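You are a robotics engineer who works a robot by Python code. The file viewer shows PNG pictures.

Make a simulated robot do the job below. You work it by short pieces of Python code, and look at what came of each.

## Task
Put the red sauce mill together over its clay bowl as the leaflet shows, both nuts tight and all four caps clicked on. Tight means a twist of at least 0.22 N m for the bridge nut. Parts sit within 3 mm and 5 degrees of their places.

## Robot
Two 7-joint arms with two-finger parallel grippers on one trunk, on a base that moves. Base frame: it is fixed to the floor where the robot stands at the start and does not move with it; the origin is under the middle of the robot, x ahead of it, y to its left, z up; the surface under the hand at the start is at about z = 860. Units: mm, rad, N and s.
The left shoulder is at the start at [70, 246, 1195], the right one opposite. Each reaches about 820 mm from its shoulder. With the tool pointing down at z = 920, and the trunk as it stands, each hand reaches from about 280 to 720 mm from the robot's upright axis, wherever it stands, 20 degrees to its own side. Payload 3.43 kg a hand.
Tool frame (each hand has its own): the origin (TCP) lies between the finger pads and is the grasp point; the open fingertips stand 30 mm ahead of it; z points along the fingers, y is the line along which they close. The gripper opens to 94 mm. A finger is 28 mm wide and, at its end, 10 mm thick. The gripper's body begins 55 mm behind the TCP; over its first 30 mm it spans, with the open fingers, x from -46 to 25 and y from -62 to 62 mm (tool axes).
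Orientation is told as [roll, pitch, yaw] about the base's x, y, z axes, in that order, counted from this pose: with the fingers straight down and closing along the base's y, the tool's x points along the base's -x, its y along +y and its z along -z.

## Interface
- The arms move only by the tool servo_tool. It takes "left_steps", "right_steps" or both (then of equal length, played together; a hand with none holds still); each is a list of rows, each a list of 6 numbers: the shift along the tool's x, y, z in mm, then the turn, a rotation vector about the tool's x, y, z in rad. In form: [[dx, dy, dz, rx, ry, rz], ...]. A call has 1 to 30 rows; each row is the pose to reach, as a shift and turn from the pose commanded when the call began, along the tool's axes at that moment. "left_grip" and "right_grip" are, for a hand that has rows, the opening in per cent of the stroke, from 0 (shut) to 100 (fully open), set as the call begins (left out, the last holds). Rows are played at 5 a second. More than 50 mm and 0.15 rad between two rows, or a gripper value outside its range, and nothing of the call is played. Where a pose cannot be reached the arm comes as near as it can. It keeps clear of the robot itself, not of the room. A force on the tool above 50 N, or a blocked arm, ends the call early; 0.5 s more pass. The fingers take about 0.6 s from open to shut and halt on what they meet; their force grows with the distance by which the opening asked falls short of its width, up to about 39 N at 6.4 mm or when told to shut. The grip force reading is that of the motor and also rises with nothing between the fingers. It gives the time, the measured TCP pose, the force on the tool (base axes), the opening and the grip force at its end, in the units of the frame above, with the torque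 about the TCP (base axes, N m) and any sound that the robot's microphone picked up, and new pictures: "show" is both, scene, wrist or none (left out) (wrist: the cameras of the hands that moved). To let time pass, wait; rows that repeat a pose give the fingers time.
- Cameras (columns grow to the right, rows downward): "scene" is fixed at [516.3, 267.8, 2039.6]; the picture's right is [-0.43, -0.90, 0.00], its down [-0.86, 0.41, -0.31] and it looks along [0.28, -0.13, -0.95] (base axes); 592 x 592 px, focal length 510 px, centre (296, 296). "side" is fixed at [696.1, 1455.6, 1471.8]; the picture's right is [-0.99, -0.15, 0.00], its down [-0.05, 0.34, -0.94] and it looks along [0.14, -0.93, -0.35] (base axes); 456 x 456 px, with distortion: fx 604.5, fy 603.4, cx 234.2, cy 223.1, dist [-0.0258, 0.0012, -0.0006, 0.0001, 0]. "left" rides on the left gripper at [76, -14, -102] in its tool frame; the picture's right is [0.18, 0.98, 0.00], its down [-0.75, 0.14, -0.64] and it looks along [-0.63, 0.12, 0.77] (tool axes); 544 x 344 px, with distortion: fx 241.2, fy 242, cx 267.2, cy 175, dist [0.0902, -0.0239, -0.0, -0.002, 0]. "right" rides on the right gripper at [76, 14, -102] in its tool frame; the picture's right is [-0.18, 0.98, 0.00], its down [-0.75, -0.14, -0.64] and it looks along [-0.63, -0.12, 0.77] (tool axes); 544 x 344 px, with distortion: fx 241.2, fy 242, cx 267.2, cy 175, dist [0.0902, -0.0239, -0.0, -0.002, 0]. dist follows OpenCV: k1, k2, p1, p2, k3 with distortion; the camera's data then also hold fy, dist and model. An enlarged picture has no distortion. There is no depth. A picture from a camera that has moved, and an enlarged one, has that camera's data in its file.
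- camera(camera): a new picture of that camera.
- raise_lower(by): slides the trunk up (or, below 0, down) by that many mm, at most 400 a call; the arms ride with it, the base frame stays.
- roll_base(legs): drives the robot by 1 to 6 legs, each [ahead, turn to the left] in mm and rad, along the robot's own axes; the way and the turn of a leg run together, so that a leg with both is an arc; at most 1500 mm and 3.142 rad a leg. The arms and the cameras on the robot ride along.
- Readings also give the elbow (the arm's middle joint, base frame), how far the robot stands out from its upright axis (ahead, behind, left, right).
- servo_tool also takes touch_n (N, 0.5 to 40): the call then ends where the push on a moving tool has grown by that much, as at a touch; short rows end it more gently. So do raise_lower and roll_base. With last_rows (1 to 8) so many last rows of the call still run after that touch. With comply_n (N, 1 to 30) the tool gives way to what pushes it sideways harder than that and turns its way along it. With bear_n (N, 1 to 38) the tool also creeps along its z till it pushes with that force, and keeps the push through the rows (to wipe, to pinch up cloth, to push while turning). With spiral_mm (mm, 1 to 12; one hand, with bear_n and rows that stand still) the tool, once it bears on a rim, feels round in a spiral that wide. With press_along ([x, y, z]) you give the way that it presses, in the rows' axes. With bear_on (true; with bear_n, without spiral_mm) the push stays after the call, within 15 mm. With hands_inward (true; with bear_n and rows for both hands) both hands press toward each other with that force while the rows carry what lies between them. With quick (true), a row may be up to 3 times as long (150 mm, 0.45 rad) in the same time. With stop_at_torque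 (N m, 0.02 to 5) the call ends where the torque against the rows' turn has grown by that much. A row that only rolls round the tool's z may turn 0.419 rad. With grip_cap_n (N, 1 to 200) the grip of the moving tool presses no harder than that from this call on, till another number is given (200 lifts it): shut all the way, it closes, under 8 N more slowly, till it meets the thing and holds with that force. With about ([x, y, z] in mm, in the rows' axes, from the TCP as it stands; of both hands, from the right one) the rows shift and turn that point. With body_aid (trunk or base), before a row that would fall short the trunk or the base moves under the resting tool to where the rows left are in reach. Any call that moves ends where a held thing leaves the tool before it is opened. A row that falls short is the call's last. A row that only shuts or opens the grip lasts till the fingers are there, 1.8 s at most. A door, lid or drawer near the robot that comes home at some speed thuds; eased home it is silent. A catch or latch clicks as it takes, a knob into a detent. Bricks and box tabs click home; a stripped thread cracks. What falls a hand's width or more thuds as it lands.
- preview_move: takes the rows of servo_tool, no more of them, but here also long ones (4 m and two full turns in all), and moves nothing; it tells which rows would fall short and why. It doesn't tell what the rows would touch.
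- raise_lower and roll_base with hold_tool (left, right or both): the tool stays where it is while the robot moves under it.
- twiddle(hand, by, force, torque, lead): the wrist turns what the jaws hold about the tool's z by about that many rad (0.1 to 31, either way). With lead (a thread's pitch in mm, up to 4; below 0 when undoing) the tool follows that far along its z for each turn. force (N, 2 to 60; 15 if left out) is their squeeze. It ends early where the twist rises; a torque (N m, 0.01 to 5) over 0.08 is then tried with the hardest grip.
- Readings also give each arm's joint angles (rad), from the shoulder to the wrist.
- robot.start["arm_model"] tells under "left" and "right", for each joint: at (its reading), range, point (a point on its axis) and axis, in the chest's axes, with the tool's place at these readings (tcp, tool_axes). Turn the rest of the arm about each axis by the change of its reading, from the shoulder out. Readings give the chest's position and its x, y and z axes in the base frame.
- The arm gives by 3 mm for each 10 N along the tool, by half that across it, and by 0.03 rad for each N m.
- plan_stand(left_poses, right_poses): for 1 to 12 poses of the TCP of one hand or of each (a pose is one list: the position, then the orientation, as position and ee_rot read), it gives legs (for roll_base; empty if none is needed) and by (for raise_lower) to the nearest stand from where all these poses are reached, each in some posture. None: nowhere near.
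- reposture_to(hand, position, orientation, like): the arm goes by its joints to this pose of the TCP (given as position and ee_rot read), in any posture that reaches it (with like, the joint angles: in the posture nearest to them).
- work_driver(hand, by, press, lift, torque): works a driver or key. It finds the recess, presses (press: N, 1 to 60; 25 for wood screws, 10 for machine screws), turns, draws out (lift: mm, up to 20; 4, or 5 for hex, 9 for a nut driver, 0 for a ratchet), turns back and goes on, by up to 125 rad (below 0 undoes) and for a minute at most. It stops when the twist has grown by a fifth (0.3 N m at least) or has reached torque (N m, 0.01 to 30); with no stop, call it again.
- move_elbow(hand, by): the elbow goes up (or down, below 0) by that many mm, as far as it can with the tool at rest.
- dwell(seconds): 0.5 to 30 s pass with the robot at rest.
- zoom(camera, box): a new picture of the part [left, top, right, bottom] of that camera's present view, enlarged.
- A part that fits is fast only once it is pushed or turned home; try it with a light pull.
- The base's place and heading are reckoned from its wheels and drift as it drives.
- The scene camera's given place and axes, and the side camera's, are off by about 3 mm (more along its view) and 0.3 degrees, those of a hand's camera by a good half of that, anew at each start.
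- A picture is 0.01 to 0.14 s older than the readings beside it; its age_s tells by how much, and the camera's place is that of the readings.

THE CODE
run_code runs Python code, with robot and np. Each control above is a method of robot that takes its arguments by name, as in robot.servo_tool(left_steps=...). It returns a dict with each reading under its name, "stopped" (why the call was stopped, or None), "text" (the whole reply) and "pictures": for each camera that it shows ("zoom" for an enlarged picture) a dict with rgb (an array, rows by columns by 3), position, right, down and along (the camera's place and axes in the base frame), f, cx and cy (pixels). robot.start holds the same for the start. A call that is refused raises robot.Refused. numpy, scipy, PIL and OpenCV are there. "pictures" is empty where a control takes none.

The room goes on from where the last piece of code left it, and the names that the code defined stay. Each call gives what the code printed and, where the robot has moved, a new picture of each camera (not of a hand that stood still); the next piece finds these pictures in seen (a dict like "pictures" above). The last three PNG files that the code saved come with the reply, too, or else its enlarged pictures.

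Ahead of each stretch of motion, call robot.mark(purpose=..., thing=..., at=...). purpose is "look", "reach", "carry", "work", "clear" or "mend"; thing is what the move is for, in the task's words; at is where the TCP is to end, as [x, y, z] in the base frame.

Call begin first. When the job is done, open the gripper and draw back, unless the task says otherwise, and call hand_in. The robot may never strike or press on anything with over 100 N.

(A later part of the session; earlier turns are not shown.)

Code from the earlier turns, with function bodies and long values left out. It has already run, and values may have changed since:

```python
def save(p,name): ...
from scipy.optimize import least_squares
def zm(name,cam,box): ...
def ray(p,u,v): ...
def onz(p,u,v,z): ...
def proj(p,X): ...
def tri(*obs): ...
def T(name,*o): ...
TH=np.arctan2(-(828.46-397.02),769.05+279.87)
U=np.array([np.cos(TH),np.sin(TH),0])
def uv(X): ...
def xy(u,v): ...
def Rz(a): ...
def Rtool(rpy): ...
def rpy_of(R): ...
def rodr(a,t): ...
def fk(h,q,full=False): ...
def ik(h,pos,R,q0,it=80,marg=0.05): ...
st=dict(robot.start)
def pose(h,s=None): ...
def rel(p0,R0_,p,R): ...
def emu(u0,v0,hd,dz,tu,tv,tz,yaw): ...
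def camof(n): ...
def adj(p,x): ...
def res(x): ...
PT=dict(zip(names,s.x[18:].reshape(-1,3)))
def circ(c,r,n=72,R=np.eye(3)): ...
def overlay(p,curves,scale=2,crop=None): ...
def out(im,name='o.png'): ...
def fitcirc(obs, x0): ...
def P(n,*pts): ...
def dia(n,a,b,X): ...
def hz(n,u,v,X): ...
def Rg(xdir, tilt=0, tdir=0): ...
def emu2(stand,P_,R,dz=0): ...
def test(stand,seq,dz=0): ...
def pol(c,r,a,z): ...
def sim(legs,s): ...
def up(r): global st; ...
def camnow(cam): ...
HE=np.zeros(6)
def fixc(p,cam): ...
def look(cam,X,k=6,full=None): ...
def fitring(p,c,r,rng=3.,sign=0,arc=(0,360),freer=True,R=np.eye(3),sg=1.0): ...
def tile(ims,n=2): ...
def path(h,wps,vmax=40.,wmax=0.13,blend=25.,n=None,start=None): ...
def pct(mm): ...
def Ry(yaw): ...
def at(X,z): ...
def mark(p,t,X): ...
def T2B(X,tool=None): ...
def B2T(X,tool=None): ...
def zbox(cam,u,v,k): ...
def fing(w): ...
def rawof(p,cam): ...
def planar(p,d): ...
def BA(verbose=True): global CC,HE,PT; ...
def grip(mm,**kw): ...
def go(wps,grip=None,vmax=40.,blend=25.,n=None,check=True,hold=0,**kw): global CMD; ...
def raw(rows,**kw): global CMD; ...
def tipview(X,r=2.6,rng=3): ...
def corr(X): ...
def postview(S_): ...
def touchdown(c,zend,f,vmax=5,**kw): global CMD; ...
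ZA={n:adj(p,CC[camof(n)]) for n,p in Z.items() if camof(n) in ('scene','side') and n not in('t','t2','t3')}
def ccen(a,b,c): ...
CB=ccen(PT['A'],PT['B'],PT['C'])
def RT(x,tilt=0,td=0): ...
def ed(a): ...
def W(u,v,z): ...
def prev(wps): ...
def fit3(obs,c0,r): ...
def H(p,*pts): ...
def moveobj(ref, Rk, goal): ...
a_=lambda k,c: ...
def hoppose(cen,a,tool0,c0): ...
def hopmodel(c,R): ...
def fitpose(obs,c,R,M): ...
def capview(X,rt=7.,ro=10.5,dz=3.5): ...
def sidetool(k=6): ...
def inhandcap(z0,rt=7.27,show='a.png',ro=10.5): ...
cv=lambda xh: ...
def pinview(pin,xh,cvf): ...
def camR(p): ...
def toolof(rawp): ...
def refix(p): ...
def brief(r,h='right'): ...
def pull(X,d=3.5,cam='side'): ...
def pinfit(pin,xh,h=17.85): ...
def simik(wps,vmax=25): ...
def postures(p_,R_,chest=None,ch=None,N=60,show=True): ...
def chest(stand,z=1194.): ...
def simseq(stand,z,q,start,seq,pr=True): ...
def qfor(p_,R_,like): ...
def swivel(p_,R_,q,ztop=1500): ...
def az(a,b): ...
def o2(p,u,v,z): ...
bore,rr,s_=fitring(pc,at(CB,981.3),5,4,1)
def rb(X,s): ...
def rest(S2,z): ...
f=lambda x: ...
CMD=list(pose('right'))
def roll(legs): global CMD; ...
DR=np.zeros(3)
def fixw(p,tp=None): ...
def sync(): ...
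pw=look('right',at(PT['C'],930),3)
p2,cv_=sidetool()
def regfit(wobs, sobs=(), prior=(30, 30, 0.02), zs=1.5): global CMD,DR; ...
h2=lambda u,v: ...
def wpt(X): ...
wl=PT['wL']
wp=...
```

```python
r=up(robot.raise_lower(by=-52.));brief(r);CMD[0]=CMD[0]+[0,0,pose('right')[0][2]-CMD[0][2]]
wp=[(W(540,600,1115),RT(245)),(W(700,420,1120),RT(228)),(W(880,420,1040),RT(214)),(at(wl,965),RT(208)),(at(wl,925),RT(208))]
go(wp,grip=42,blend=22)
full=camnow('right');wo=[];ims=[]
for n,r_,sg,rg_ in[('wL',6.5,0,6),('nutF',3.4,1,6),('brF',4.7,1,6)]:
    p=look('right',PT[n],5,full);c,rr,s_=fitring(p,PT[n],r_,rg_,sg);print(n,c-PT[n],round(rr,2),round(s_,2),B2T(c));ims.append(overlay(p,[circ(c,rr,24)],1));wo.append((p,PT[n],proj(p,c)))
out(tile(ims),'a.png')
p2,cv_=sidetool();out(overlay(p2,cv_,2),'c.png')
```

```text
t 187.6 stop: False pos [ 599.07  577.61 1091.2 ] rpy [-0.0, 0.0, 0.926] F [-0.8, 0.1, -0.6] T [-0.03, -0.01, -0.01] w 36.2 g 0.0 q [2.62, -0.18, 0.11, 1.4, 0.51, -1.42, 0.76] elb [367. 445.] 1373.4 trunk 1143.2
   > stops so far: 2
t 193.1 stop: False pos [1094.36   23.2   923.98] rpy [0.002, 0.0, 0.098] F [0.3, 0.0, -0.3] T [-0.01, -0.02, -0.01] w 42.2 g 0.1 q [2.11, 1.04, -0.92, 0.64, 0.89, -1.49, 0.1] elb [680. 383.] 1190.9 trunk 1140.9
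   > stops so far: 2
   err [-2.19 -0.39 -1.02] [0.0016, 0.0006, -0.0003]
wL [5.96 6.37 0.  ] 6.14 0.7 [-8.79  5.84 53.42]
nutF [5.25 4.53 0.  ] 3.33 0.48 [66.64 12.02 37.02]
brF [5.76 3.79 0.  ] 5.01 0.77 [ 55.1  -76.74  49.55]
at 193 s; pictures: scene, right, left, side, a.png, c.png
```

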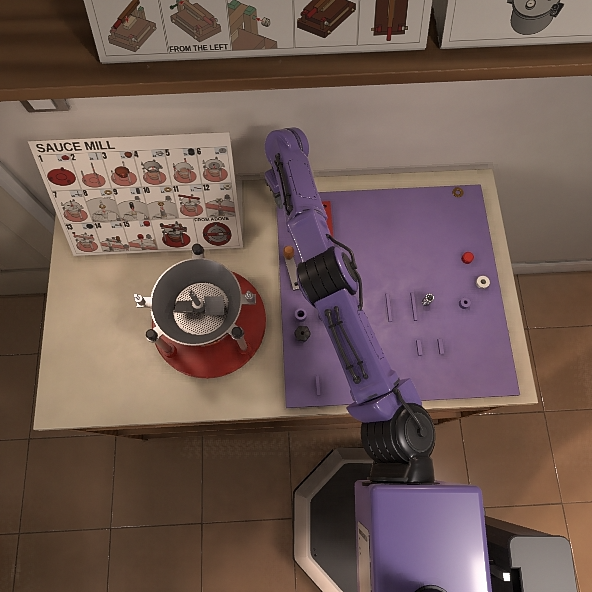

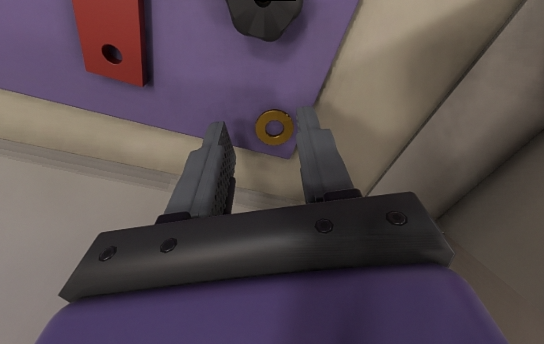

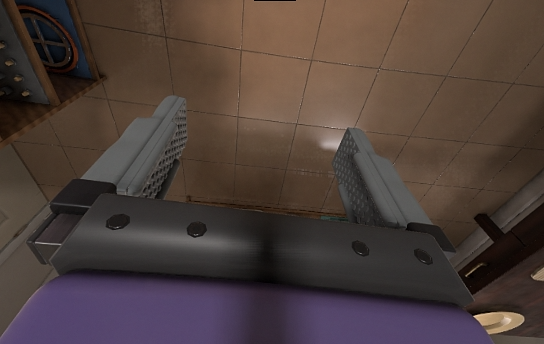

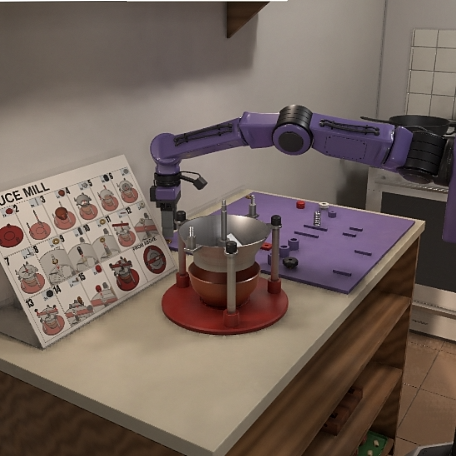

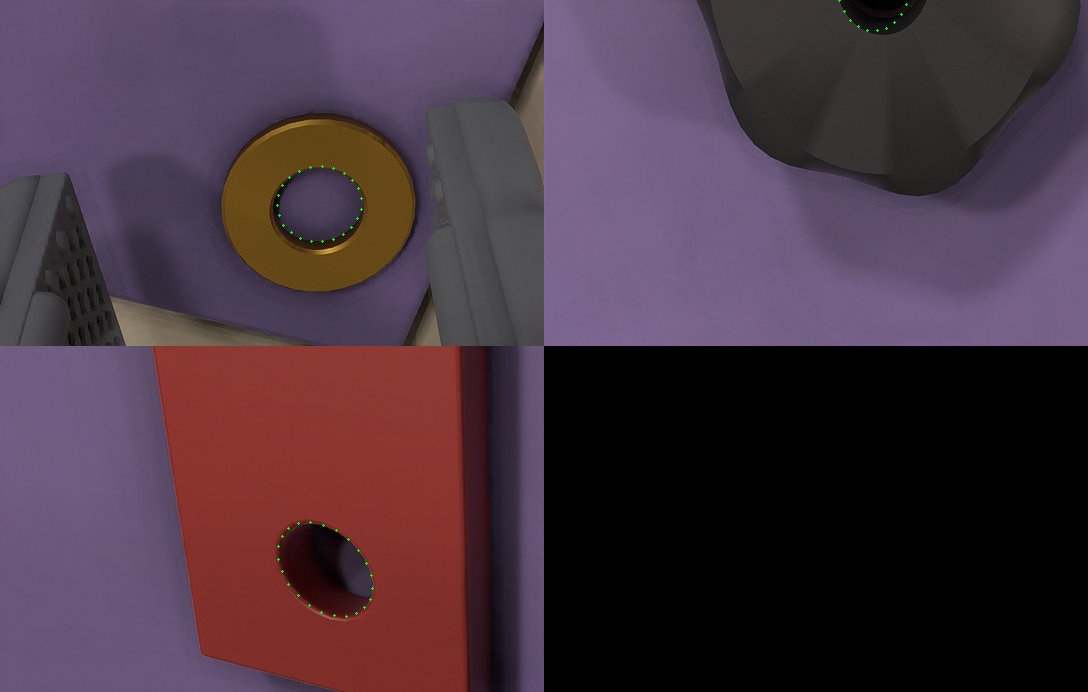

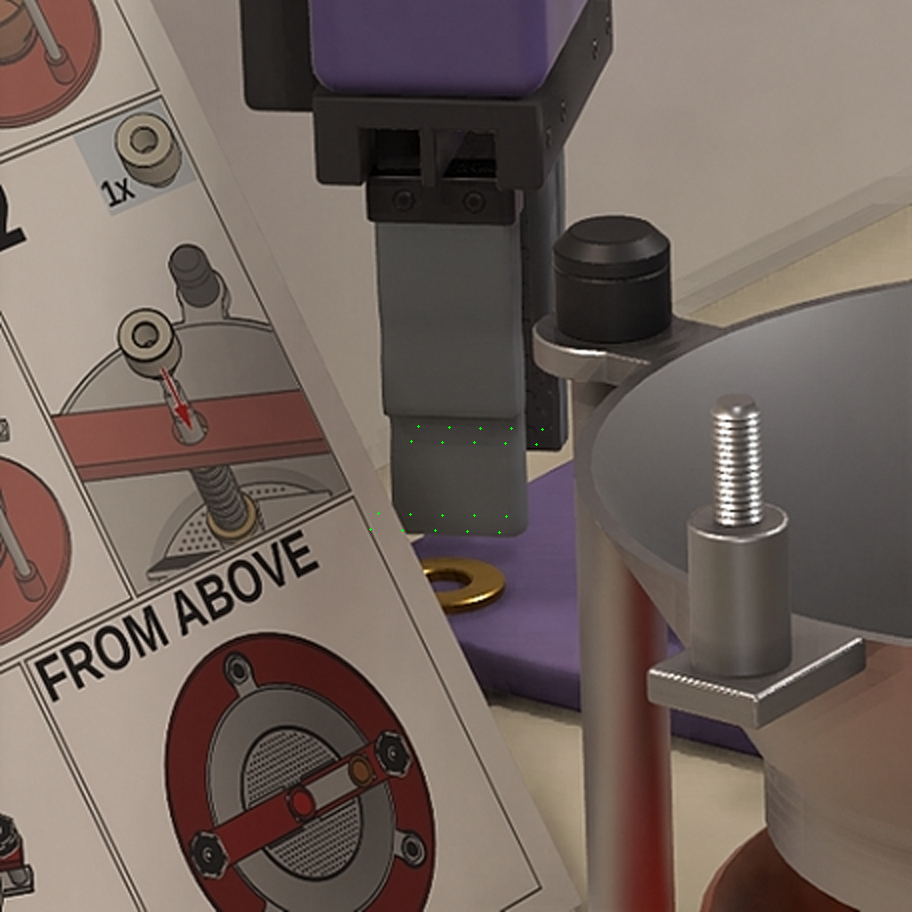

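```python
pwl=wo[0][0];c,rr,s_=fitring(pwl,at(PT['wL']+[6,6,0],869.6),13.5,3,0);print(c,rr,s_)
PT['wL']=onz(ZA['c1'],90,122.8,869.6);wl=PT['wL']
pC=pw
dz=regfit([(pwl,wl,proj(pwl,c)),wo[2],(pC,PT['C'],h2(437,314))],[(p2,pwl['raw'],[-14,31.1,30],h2(394,535)),(p2,pwl['raw'],[14,31.1,30],h2(526,537))])
pwl=refix(pwl);c,rr,s_=fitring(pwl,wl-[0,0,dz],13.5,3,0);print('washer in tool',B2T(c),rr,s_)
out(overlay(pwl,[circ(c,rr,36),circ(c,6.6,24),circ(c-[0,0,2.8],rr,36)],2),'a.png')
print('true stand',uv(wpt(st['chest position'])),np.degrees(st['robot x, y, heading'][2]+DR[2]-TH))
t=CMD[0]+(c-pose('right')[0]);prev([(at(t,894),CMD[1])]);simik([(at(t,894),CMD[1])])
```

```text
[1103.26   29.95  869.6 ] 14.486796330048973 0.5969364967048512
DR [ -1.6  -10.79] -1.29155307011655 dz -3.31 res [-1.26  1.13  0.1   0.4   4.68 -0.66 -0.42 -1.37 -2.48 -0.44 -0.1  -0.14 -1.83 -4.41]
washer in tool [-8.64  5.73 51.08] 13.481727793542584 0.5087000023650293
true stand [163.83 216.34] 86.49848991899785
every row is in reach
[1005.  432.] 922 [ 2.13  1.05 -0.95  0.65  0.89 -1.49  0.09] 0.1 [683. 377.] 1192
[1005.  433.] 919 [ 2.11  1.06 -0.93  0.63  0.89 -1.49  0.1 ] 0.1 [684. 376.] 1188
[1006.  434.] 916 [ 2.09  1.07 -0.92  0.62  0.89 -1.49  0.1 ] 0.1 [685. 376.] 1185
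[1006.  435.] 913 [ 2.07  1.07 -0.9   0.61  0.89 -1.49  0.1 ] 0.1 [685. 376.] 1181
[1007.  436.] 909 [ 2.05  1.08 -0.88  0.59  0.89 -1.49  0.11] 0.1 [686. 375.] 1178
[1007.  437.] 906 [ 2.03  1.09 -0.86  0.57  0.89 -1.49  0.11] 0.1 [687. 375.] 1174
[1008.  438.] 903 [ 2.    1.1  -0.83  0.56  0.89 -1.49  0.12] 0.1 [687. 374.] 1170
[1008.  439.] 900 [ 1.98  1.1  -0.81  0.54  0.89 -1.5   0.13] 0.1 [688. 374.] 1166
[1009.  440.] 896 [ 1.95  1.11 -0.79  0.52  0.9  -1.5   0.13] 0.1 [688. 373.] 1162
[1009.  440.] 894 [ 1.93  1.12 -0.77  0.5   0.9  -1.51  0.14] 0.1 [689. 372.] 1158
at 193 s; pictures: scene, side, a.png
```

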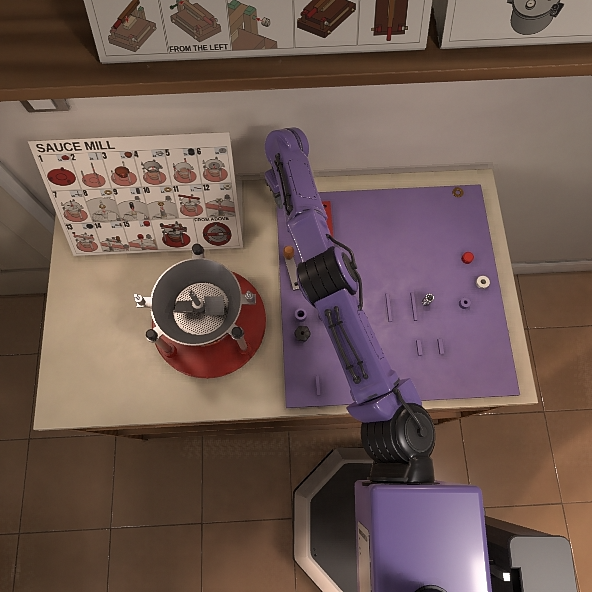

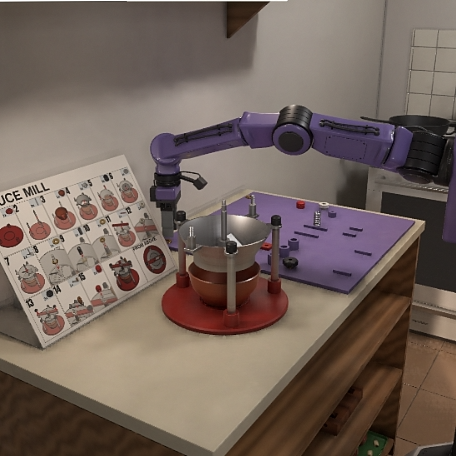

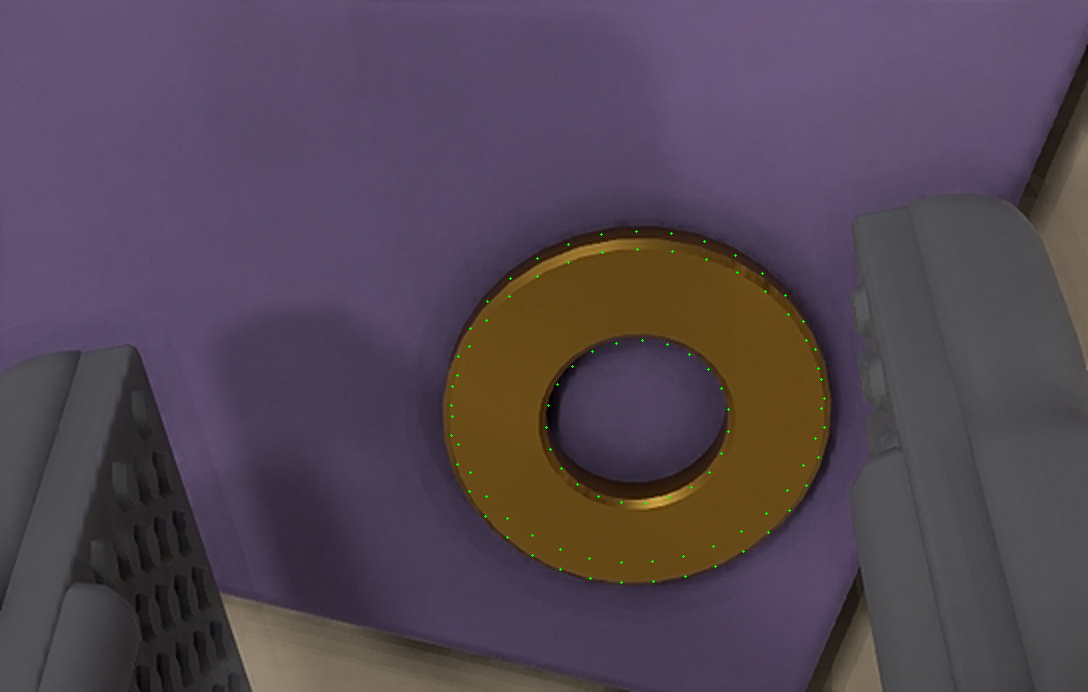

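```python
tp,tR=pose('right');t=CMD[0]+tR@[-8.4,5.7,0]
z=CMD[0][2]
go([(at(t,z-10),None),(at(t,z-15),None)],vmax=10,blend=3)
def washer(zt,rng=3,k=4.5):
    tR=pose('right')[1];p=look('right',T2B([0,0,zt])[0],k);c,rr,s_=fitring(p,T2B([0,0,zt])[0],6.8,rng,0,R=tR);x=B2T(c);print('hole',x,round(rr,2),round(s_,2))
    c2,rr2,s_=fitring(p,c,13.9,1,0,R=tR,arc=(120,240),freer=False);print('outer',B2T(c2),round(s_,2))
    out(overlay(p,[circ(c2,13.9,48,tR),circ(c2,6.7,24,tR)],2),'a.png');return B2T(c2),x
zt=51.1+(pose('right')[0][2]-tp[2]);x,_=washer(zt)
r=touchdown(CMD[0]+pose('right')[1]@[x[0],x[1],0],CMD[0][2]-16,3,vmax=2)
x,_=washer(27.5)
p2,cv_=sidetool();out(overlay(p2,cv_,2),'c.png')
```

```text
t 194.5 stop: False pos [1100.83   23.77  910.14] rpy [-0.001, -0.001, 0.08] F [0.4, -0.5, -0.2] T [0.0, -0.01, -0.03] w 42.2 g 0.1 q [1.94, 1.1, -0.77, 0.48, 0.9, -1.55, 0.17] elb [686. 380.] 1160.2 trunk 1140.9
   > stops so far: 2
   err [0.03 0.48 0.14] [-0.0012, -0.0012, -0.0006]
hole [ 1.47 -0.56 37.26] 6.66 0.71
outer [ 1.44 -0.64 37.26] 0.69
t 196.8 stop: True pos [1098.13   23.44  901.04] rpy [0.001, -0.001, 0.078] F [-0.7, 0.3, 0.4] T [0.03, 0.0, -0.01] w 42.2 g 0.2 q [1.93, 1.1, -0.76, 0.5, 0.9, -1.52, 0.15] elb [685. 377.] 1158.3 trunk 1140.8
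   > stops so far: 2
   > stopped in row 9 (right hand): the force on the tool changed by as much as was asked; the commanded pose now lies on the row's line, as far along as the tool got
   (cmd rebased)
hole [-0.08  0.56 27.5 ] 6.65 0.68
outer [ 0.08  0.4  27.5 ] 0.6
at 197 s; pictures: scene, right, side, a.png, c.png
```

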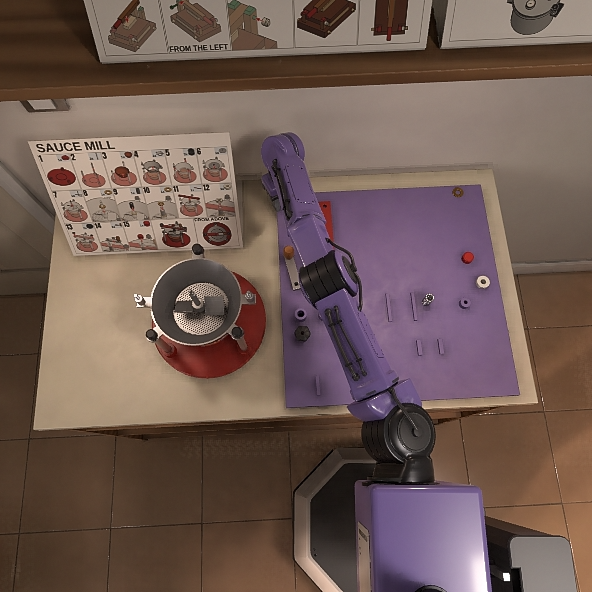

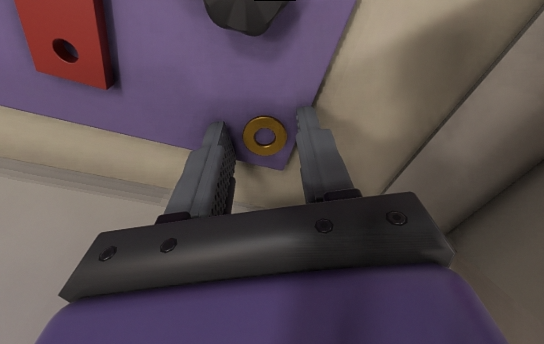

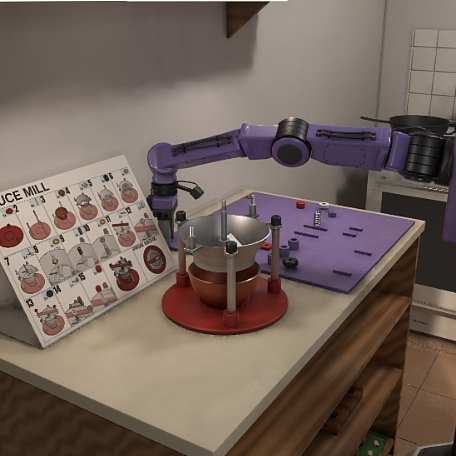

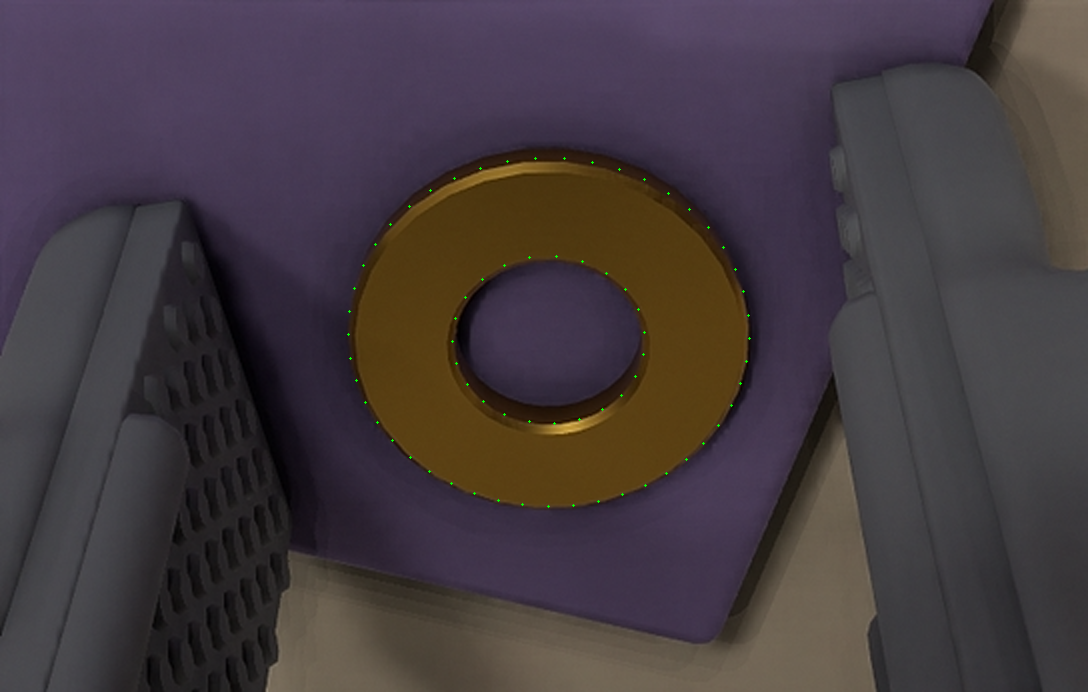

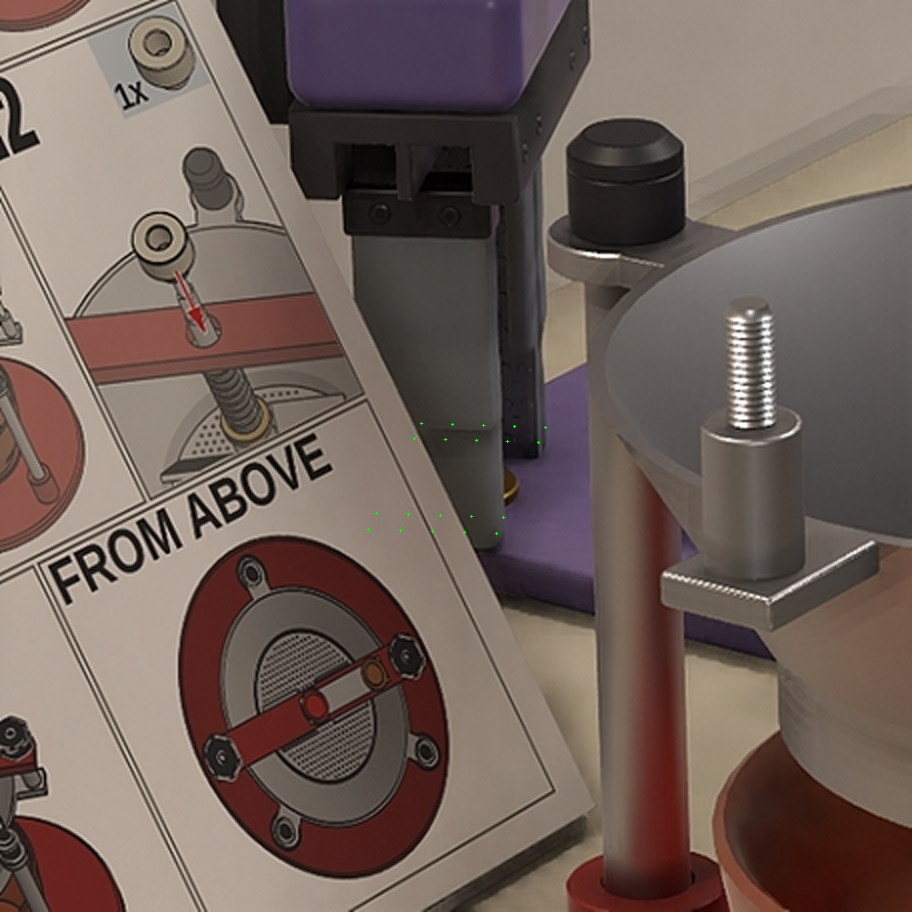

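```python
r=grip(0,grip_cap_n=20)
x,_=washer(27.5)
assert 24<r['right_width']<29
mark('carry','washer',at(bore,1045))
go([(CMD[0]+[0,0,15],None),(CMD[0]-12*U+[0,0,45],None)],vmax=20,blend=8)
xw,_=washer(27.5)
p2,cv_=sidetool();out(overlay(p2,[],2),'c.png')
```

```text
t 197.8 stop: False pos [1098.37   23.39  900.99] rpy [0.0, -0.001, 0.078] F [-0.2, 0.5, 0.1] T [0.0, -0.02, 0.01] w 26.7 g 18.5 q [1.92, 1.1, -0.75, 0.49, 0.9, -1.52, 0.15] elb [684. 379.] 1160.5 trunk 1140.9
   > stops so far: 2
hole [-0.06  0.23 27.5 ] 6.67 0.68
outer [ 0.05 -0.08 27.5 ] 0.72
t 199.3 stop: False pos [1088.5    27.85  943.78] rpy [-0.001, 0.001, 0.077] F [0.2, -0.5, -0.3] T [0.01, 0.03, 0.01] w 26.7 g 18.0 q [2.21, 0.98, -0.98, 0.71, 0.86, -1.5, 0.11] elb [672. 388.] 1212.4 trunk 1140.9
   > stops so far: 2
   err [ 0.18  0.76 -2.25] [-0.0009, 0.0008, -0.0035]
hole [ 0.03  0.   27.5 ] 6.62 0.7
outer [ 0.02 -0.08 27.5 ] 0.72
at 199 s; pictures: scene, right, side, a.png, c.png
```

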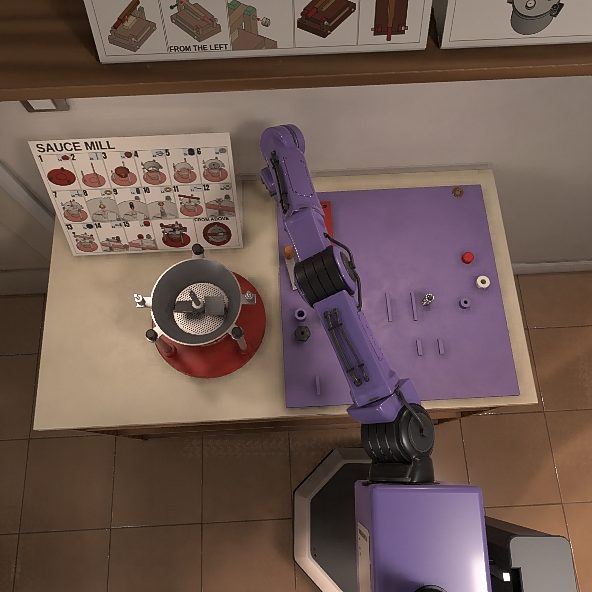

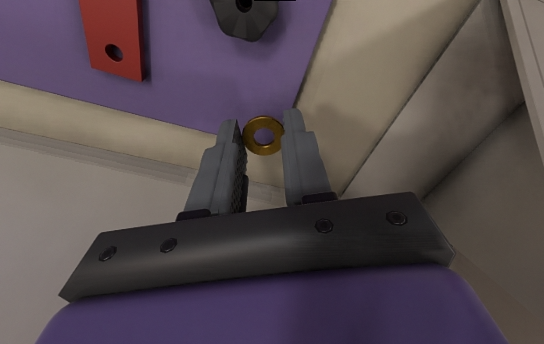

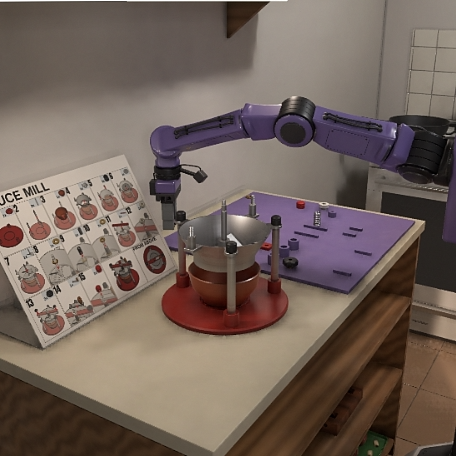

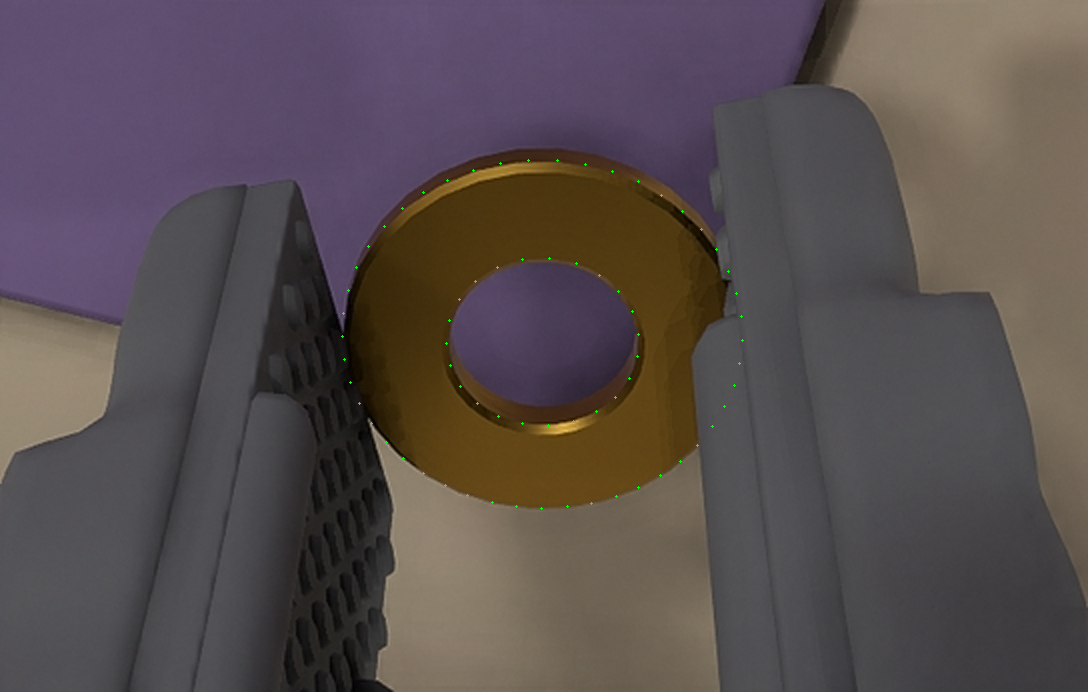

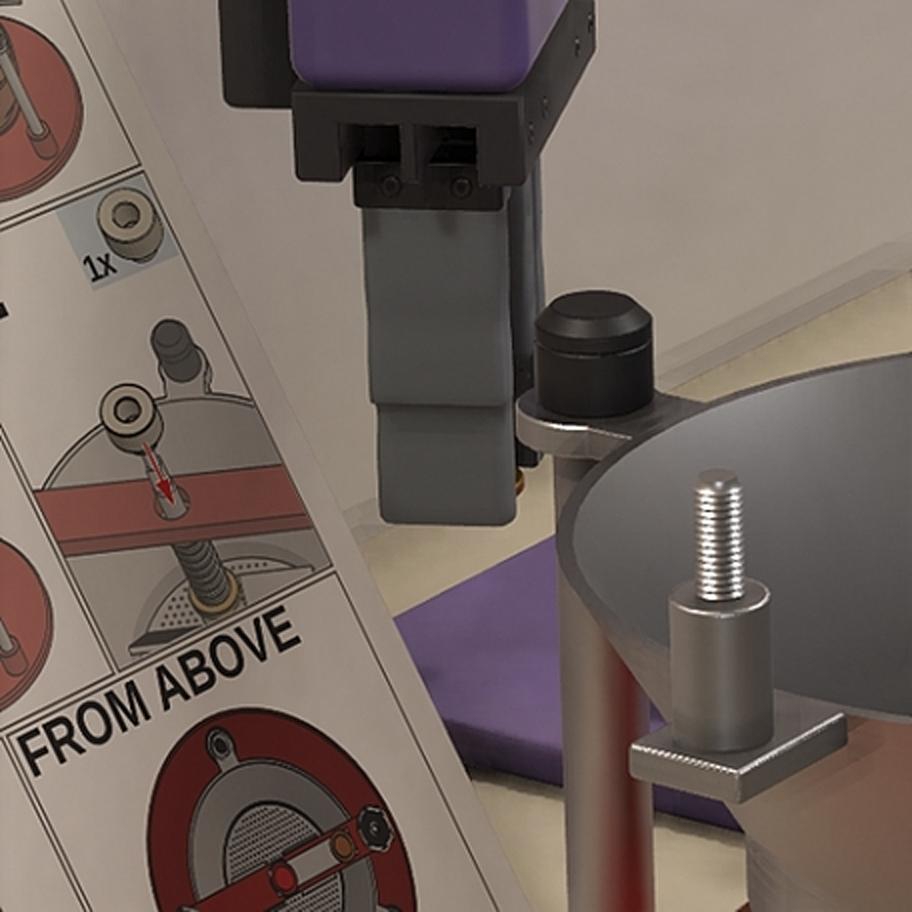

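```python
tip=at(bore,1091);R2=RT(214)
go([(W(900,440,1060),RT(210)),(W(800,500,1150),RT(213)),(at(tip,1150),R2),(at(tip,1136),None)],blend=22)
def shaftview(k=4):
    pw=look('right',T2B([0,0,45])[0],k);ps=look('side',at(tip,1085),6)
    out(overlay(pw,[T2B([[0,0,z] for z in range(30,140,5)])],2),'a.png');out(overlay(ps,sidetool()[1]+[T2B([[0,0,z] for z in range(30,100,5)])],2),'c.png');return pw,ps
pw,ps=shaftview()
```

```text
t 202.6 stop: False pos [ 891.74  318.72 1137.77] rpy [-0.002, -0.0, 0.199] F [0.0, -0.3, -1.2] T [0.03, -0.04, 0.01] w 26.7 g 18.7 q [2.55, -0.07, -0.95, 1.48, 1.0, -1.62, 0.45] elb [424. 450.] 1372.6 trunk 1140.4
   > stops so far: 2
   err [-1.21  0.29  1.77] [-0.0018, -0.0005, -0.0041]
at 203 s; pictures: scene, right, side, a.png, c.png
```

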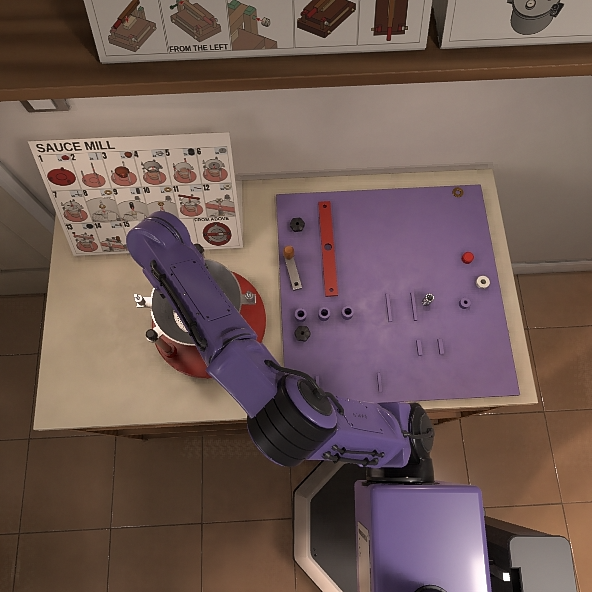

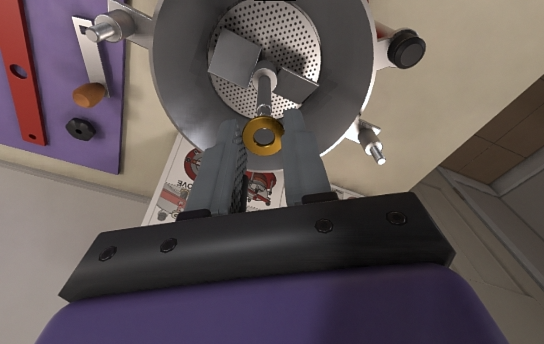

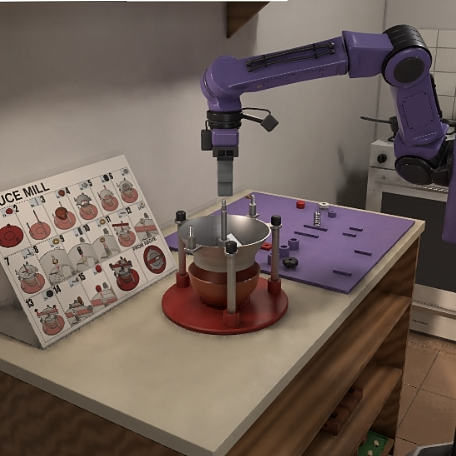

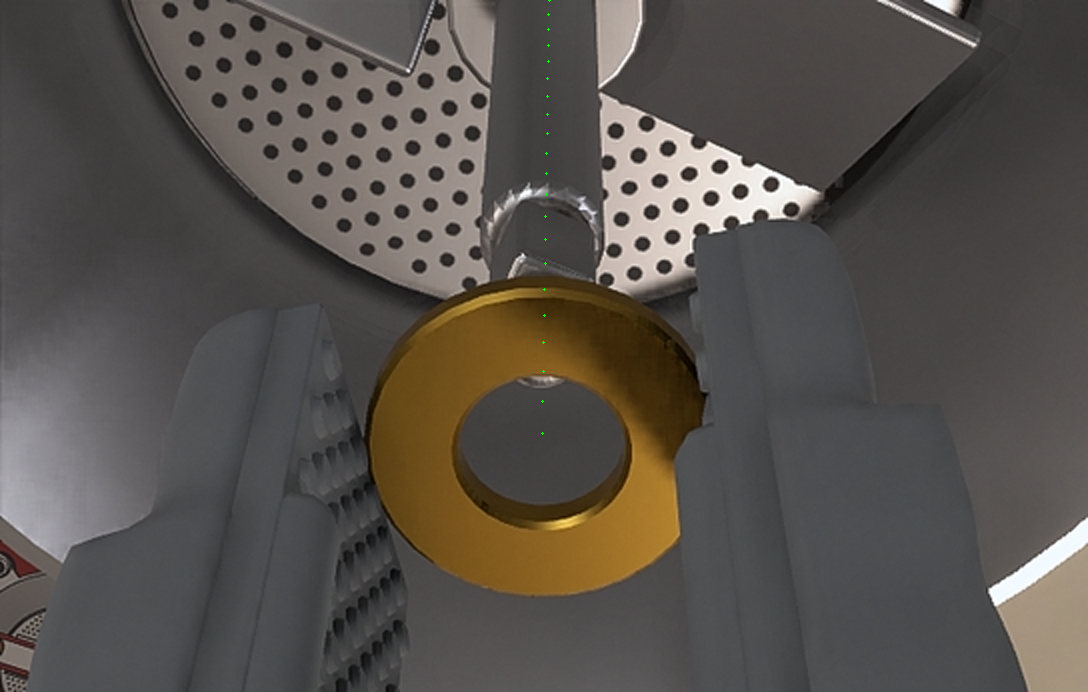

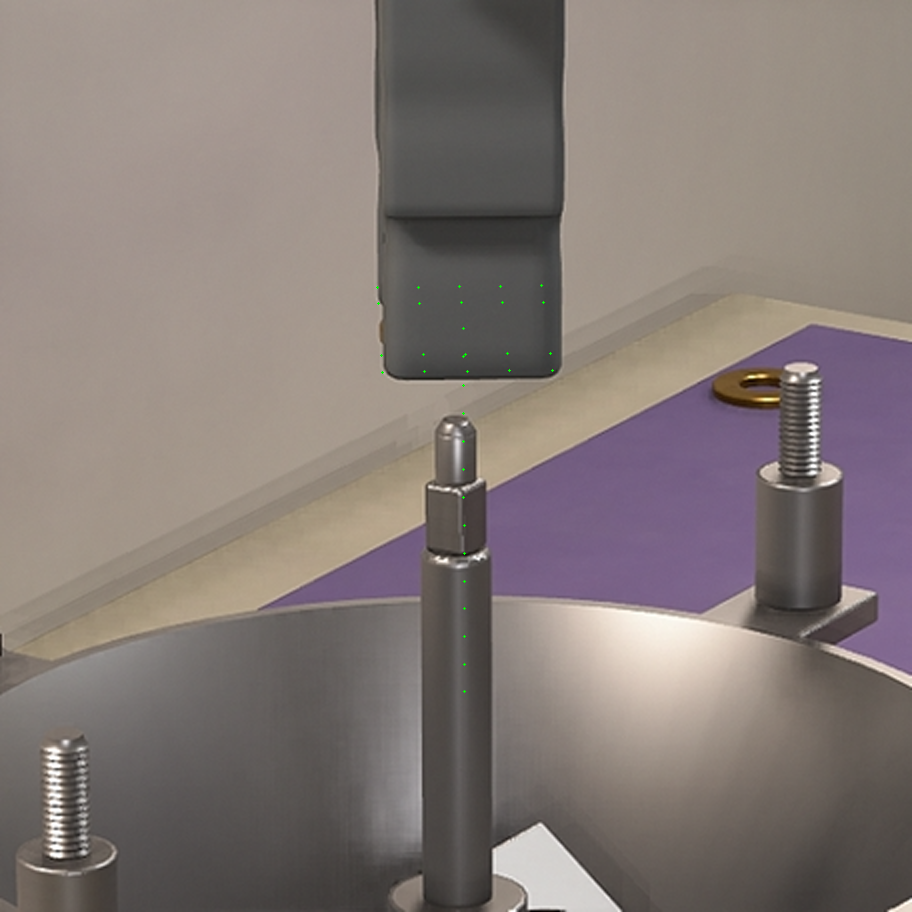

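```python
tp,tR=pose('right');c=CMD[0]+tR@[-2.2,-0.3,0]
go([(at(c,1128),None),(at(c,1112),None)],vmax=7,blend=3)
pw,ps=shaftview()
```

```text
t 204.2 stop: False pos [ 893.77  318.72 1110.2 ] rpy [-0.002, -0.0, 0.199] F [0.6, 0.5, 0.5] T [0.01, 0.0, 0.01] w 26.7 g 18.5 q [2.5, -0.07, -0.95, 1.52, 1.02, -1.55, 0.39] elb [428. 461.] 1365.0 trunk 1141.2
   > stops so far: 2
   err [-1.39  0.15 -1.8 ] [-0.0015, -0.0008, -0.0039]
at 204 s; pictures: scene, right, side, a.png, c.png
```

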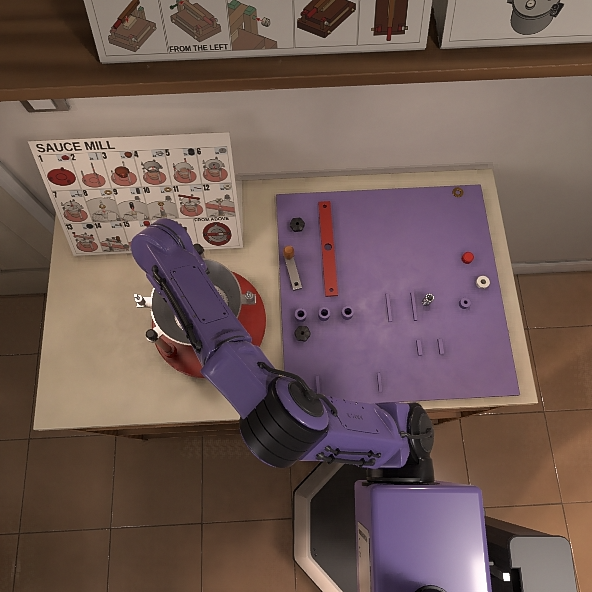

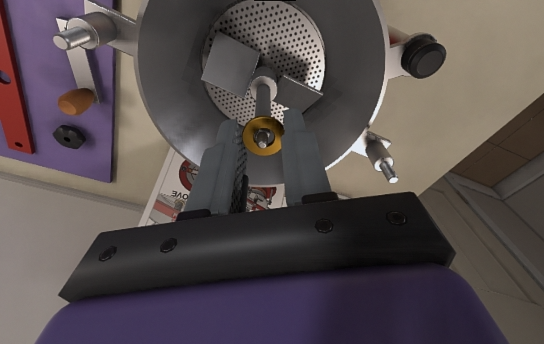

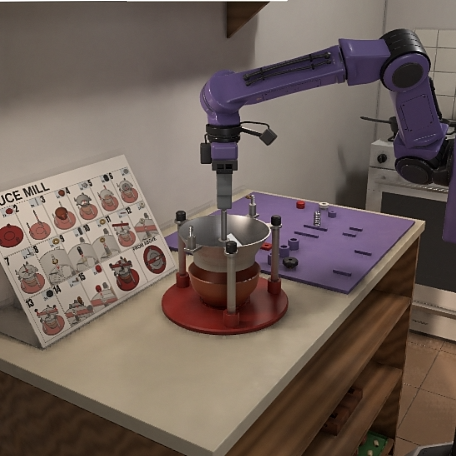

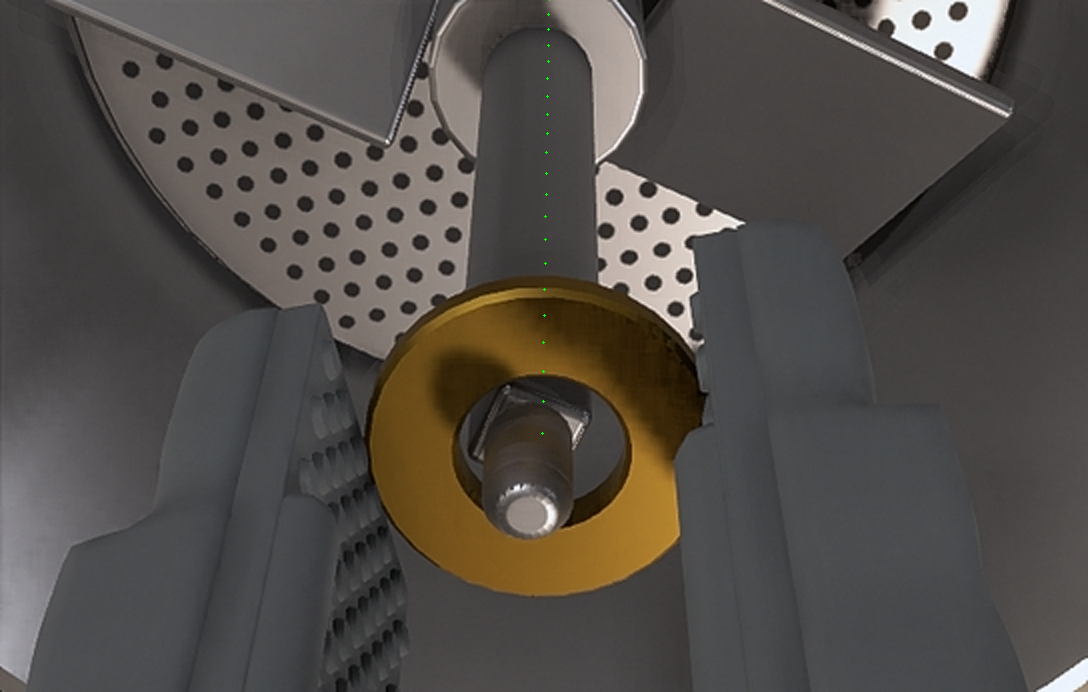

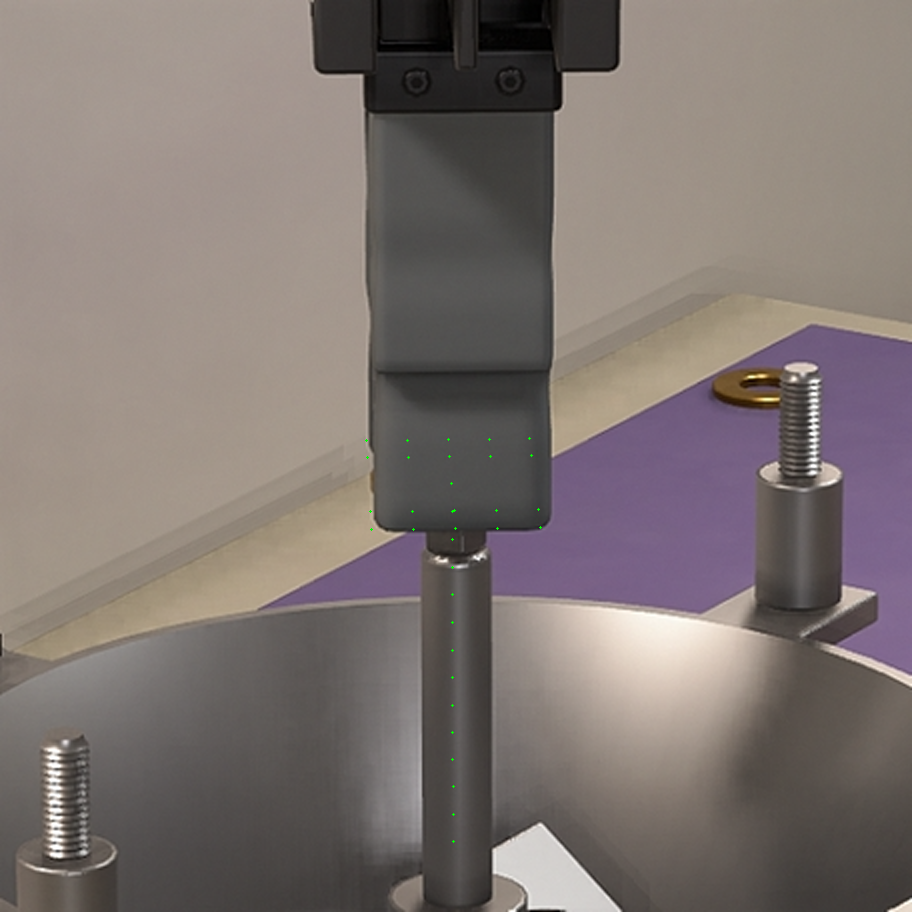

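```python
tp,tR=pose('right');c=CMD[0]+tR@[-0.4,-1.0,0]
z=CMD[0][2]
r=go([(at(c,z-0.5),None),(at(c,1049),None)],vmax=5,blend=1,touch_n=3.5)
pw,ps=shaftview(3)
```

```text
t 207.6 stop: False pos [ 895.41  317.81 1049.29] rpy [-0.002, -0.003, 0.2] F [0.8, 0.7, -0.7] T [0.01, 0.0, -0.01] w 26.7 g 18.2 q [2.44, -0.05, -0.9, 1.61, 1.01, -1.37, 0.28] elb [432. 478.] 1350.1 trunk 1141.2
   > stops so far: 2
   err [-0.35  0.14  0.29] [-0.001, -0.0033, -0.003]
at 208 s; pictures: scene, right, side, a.png, c.png
```

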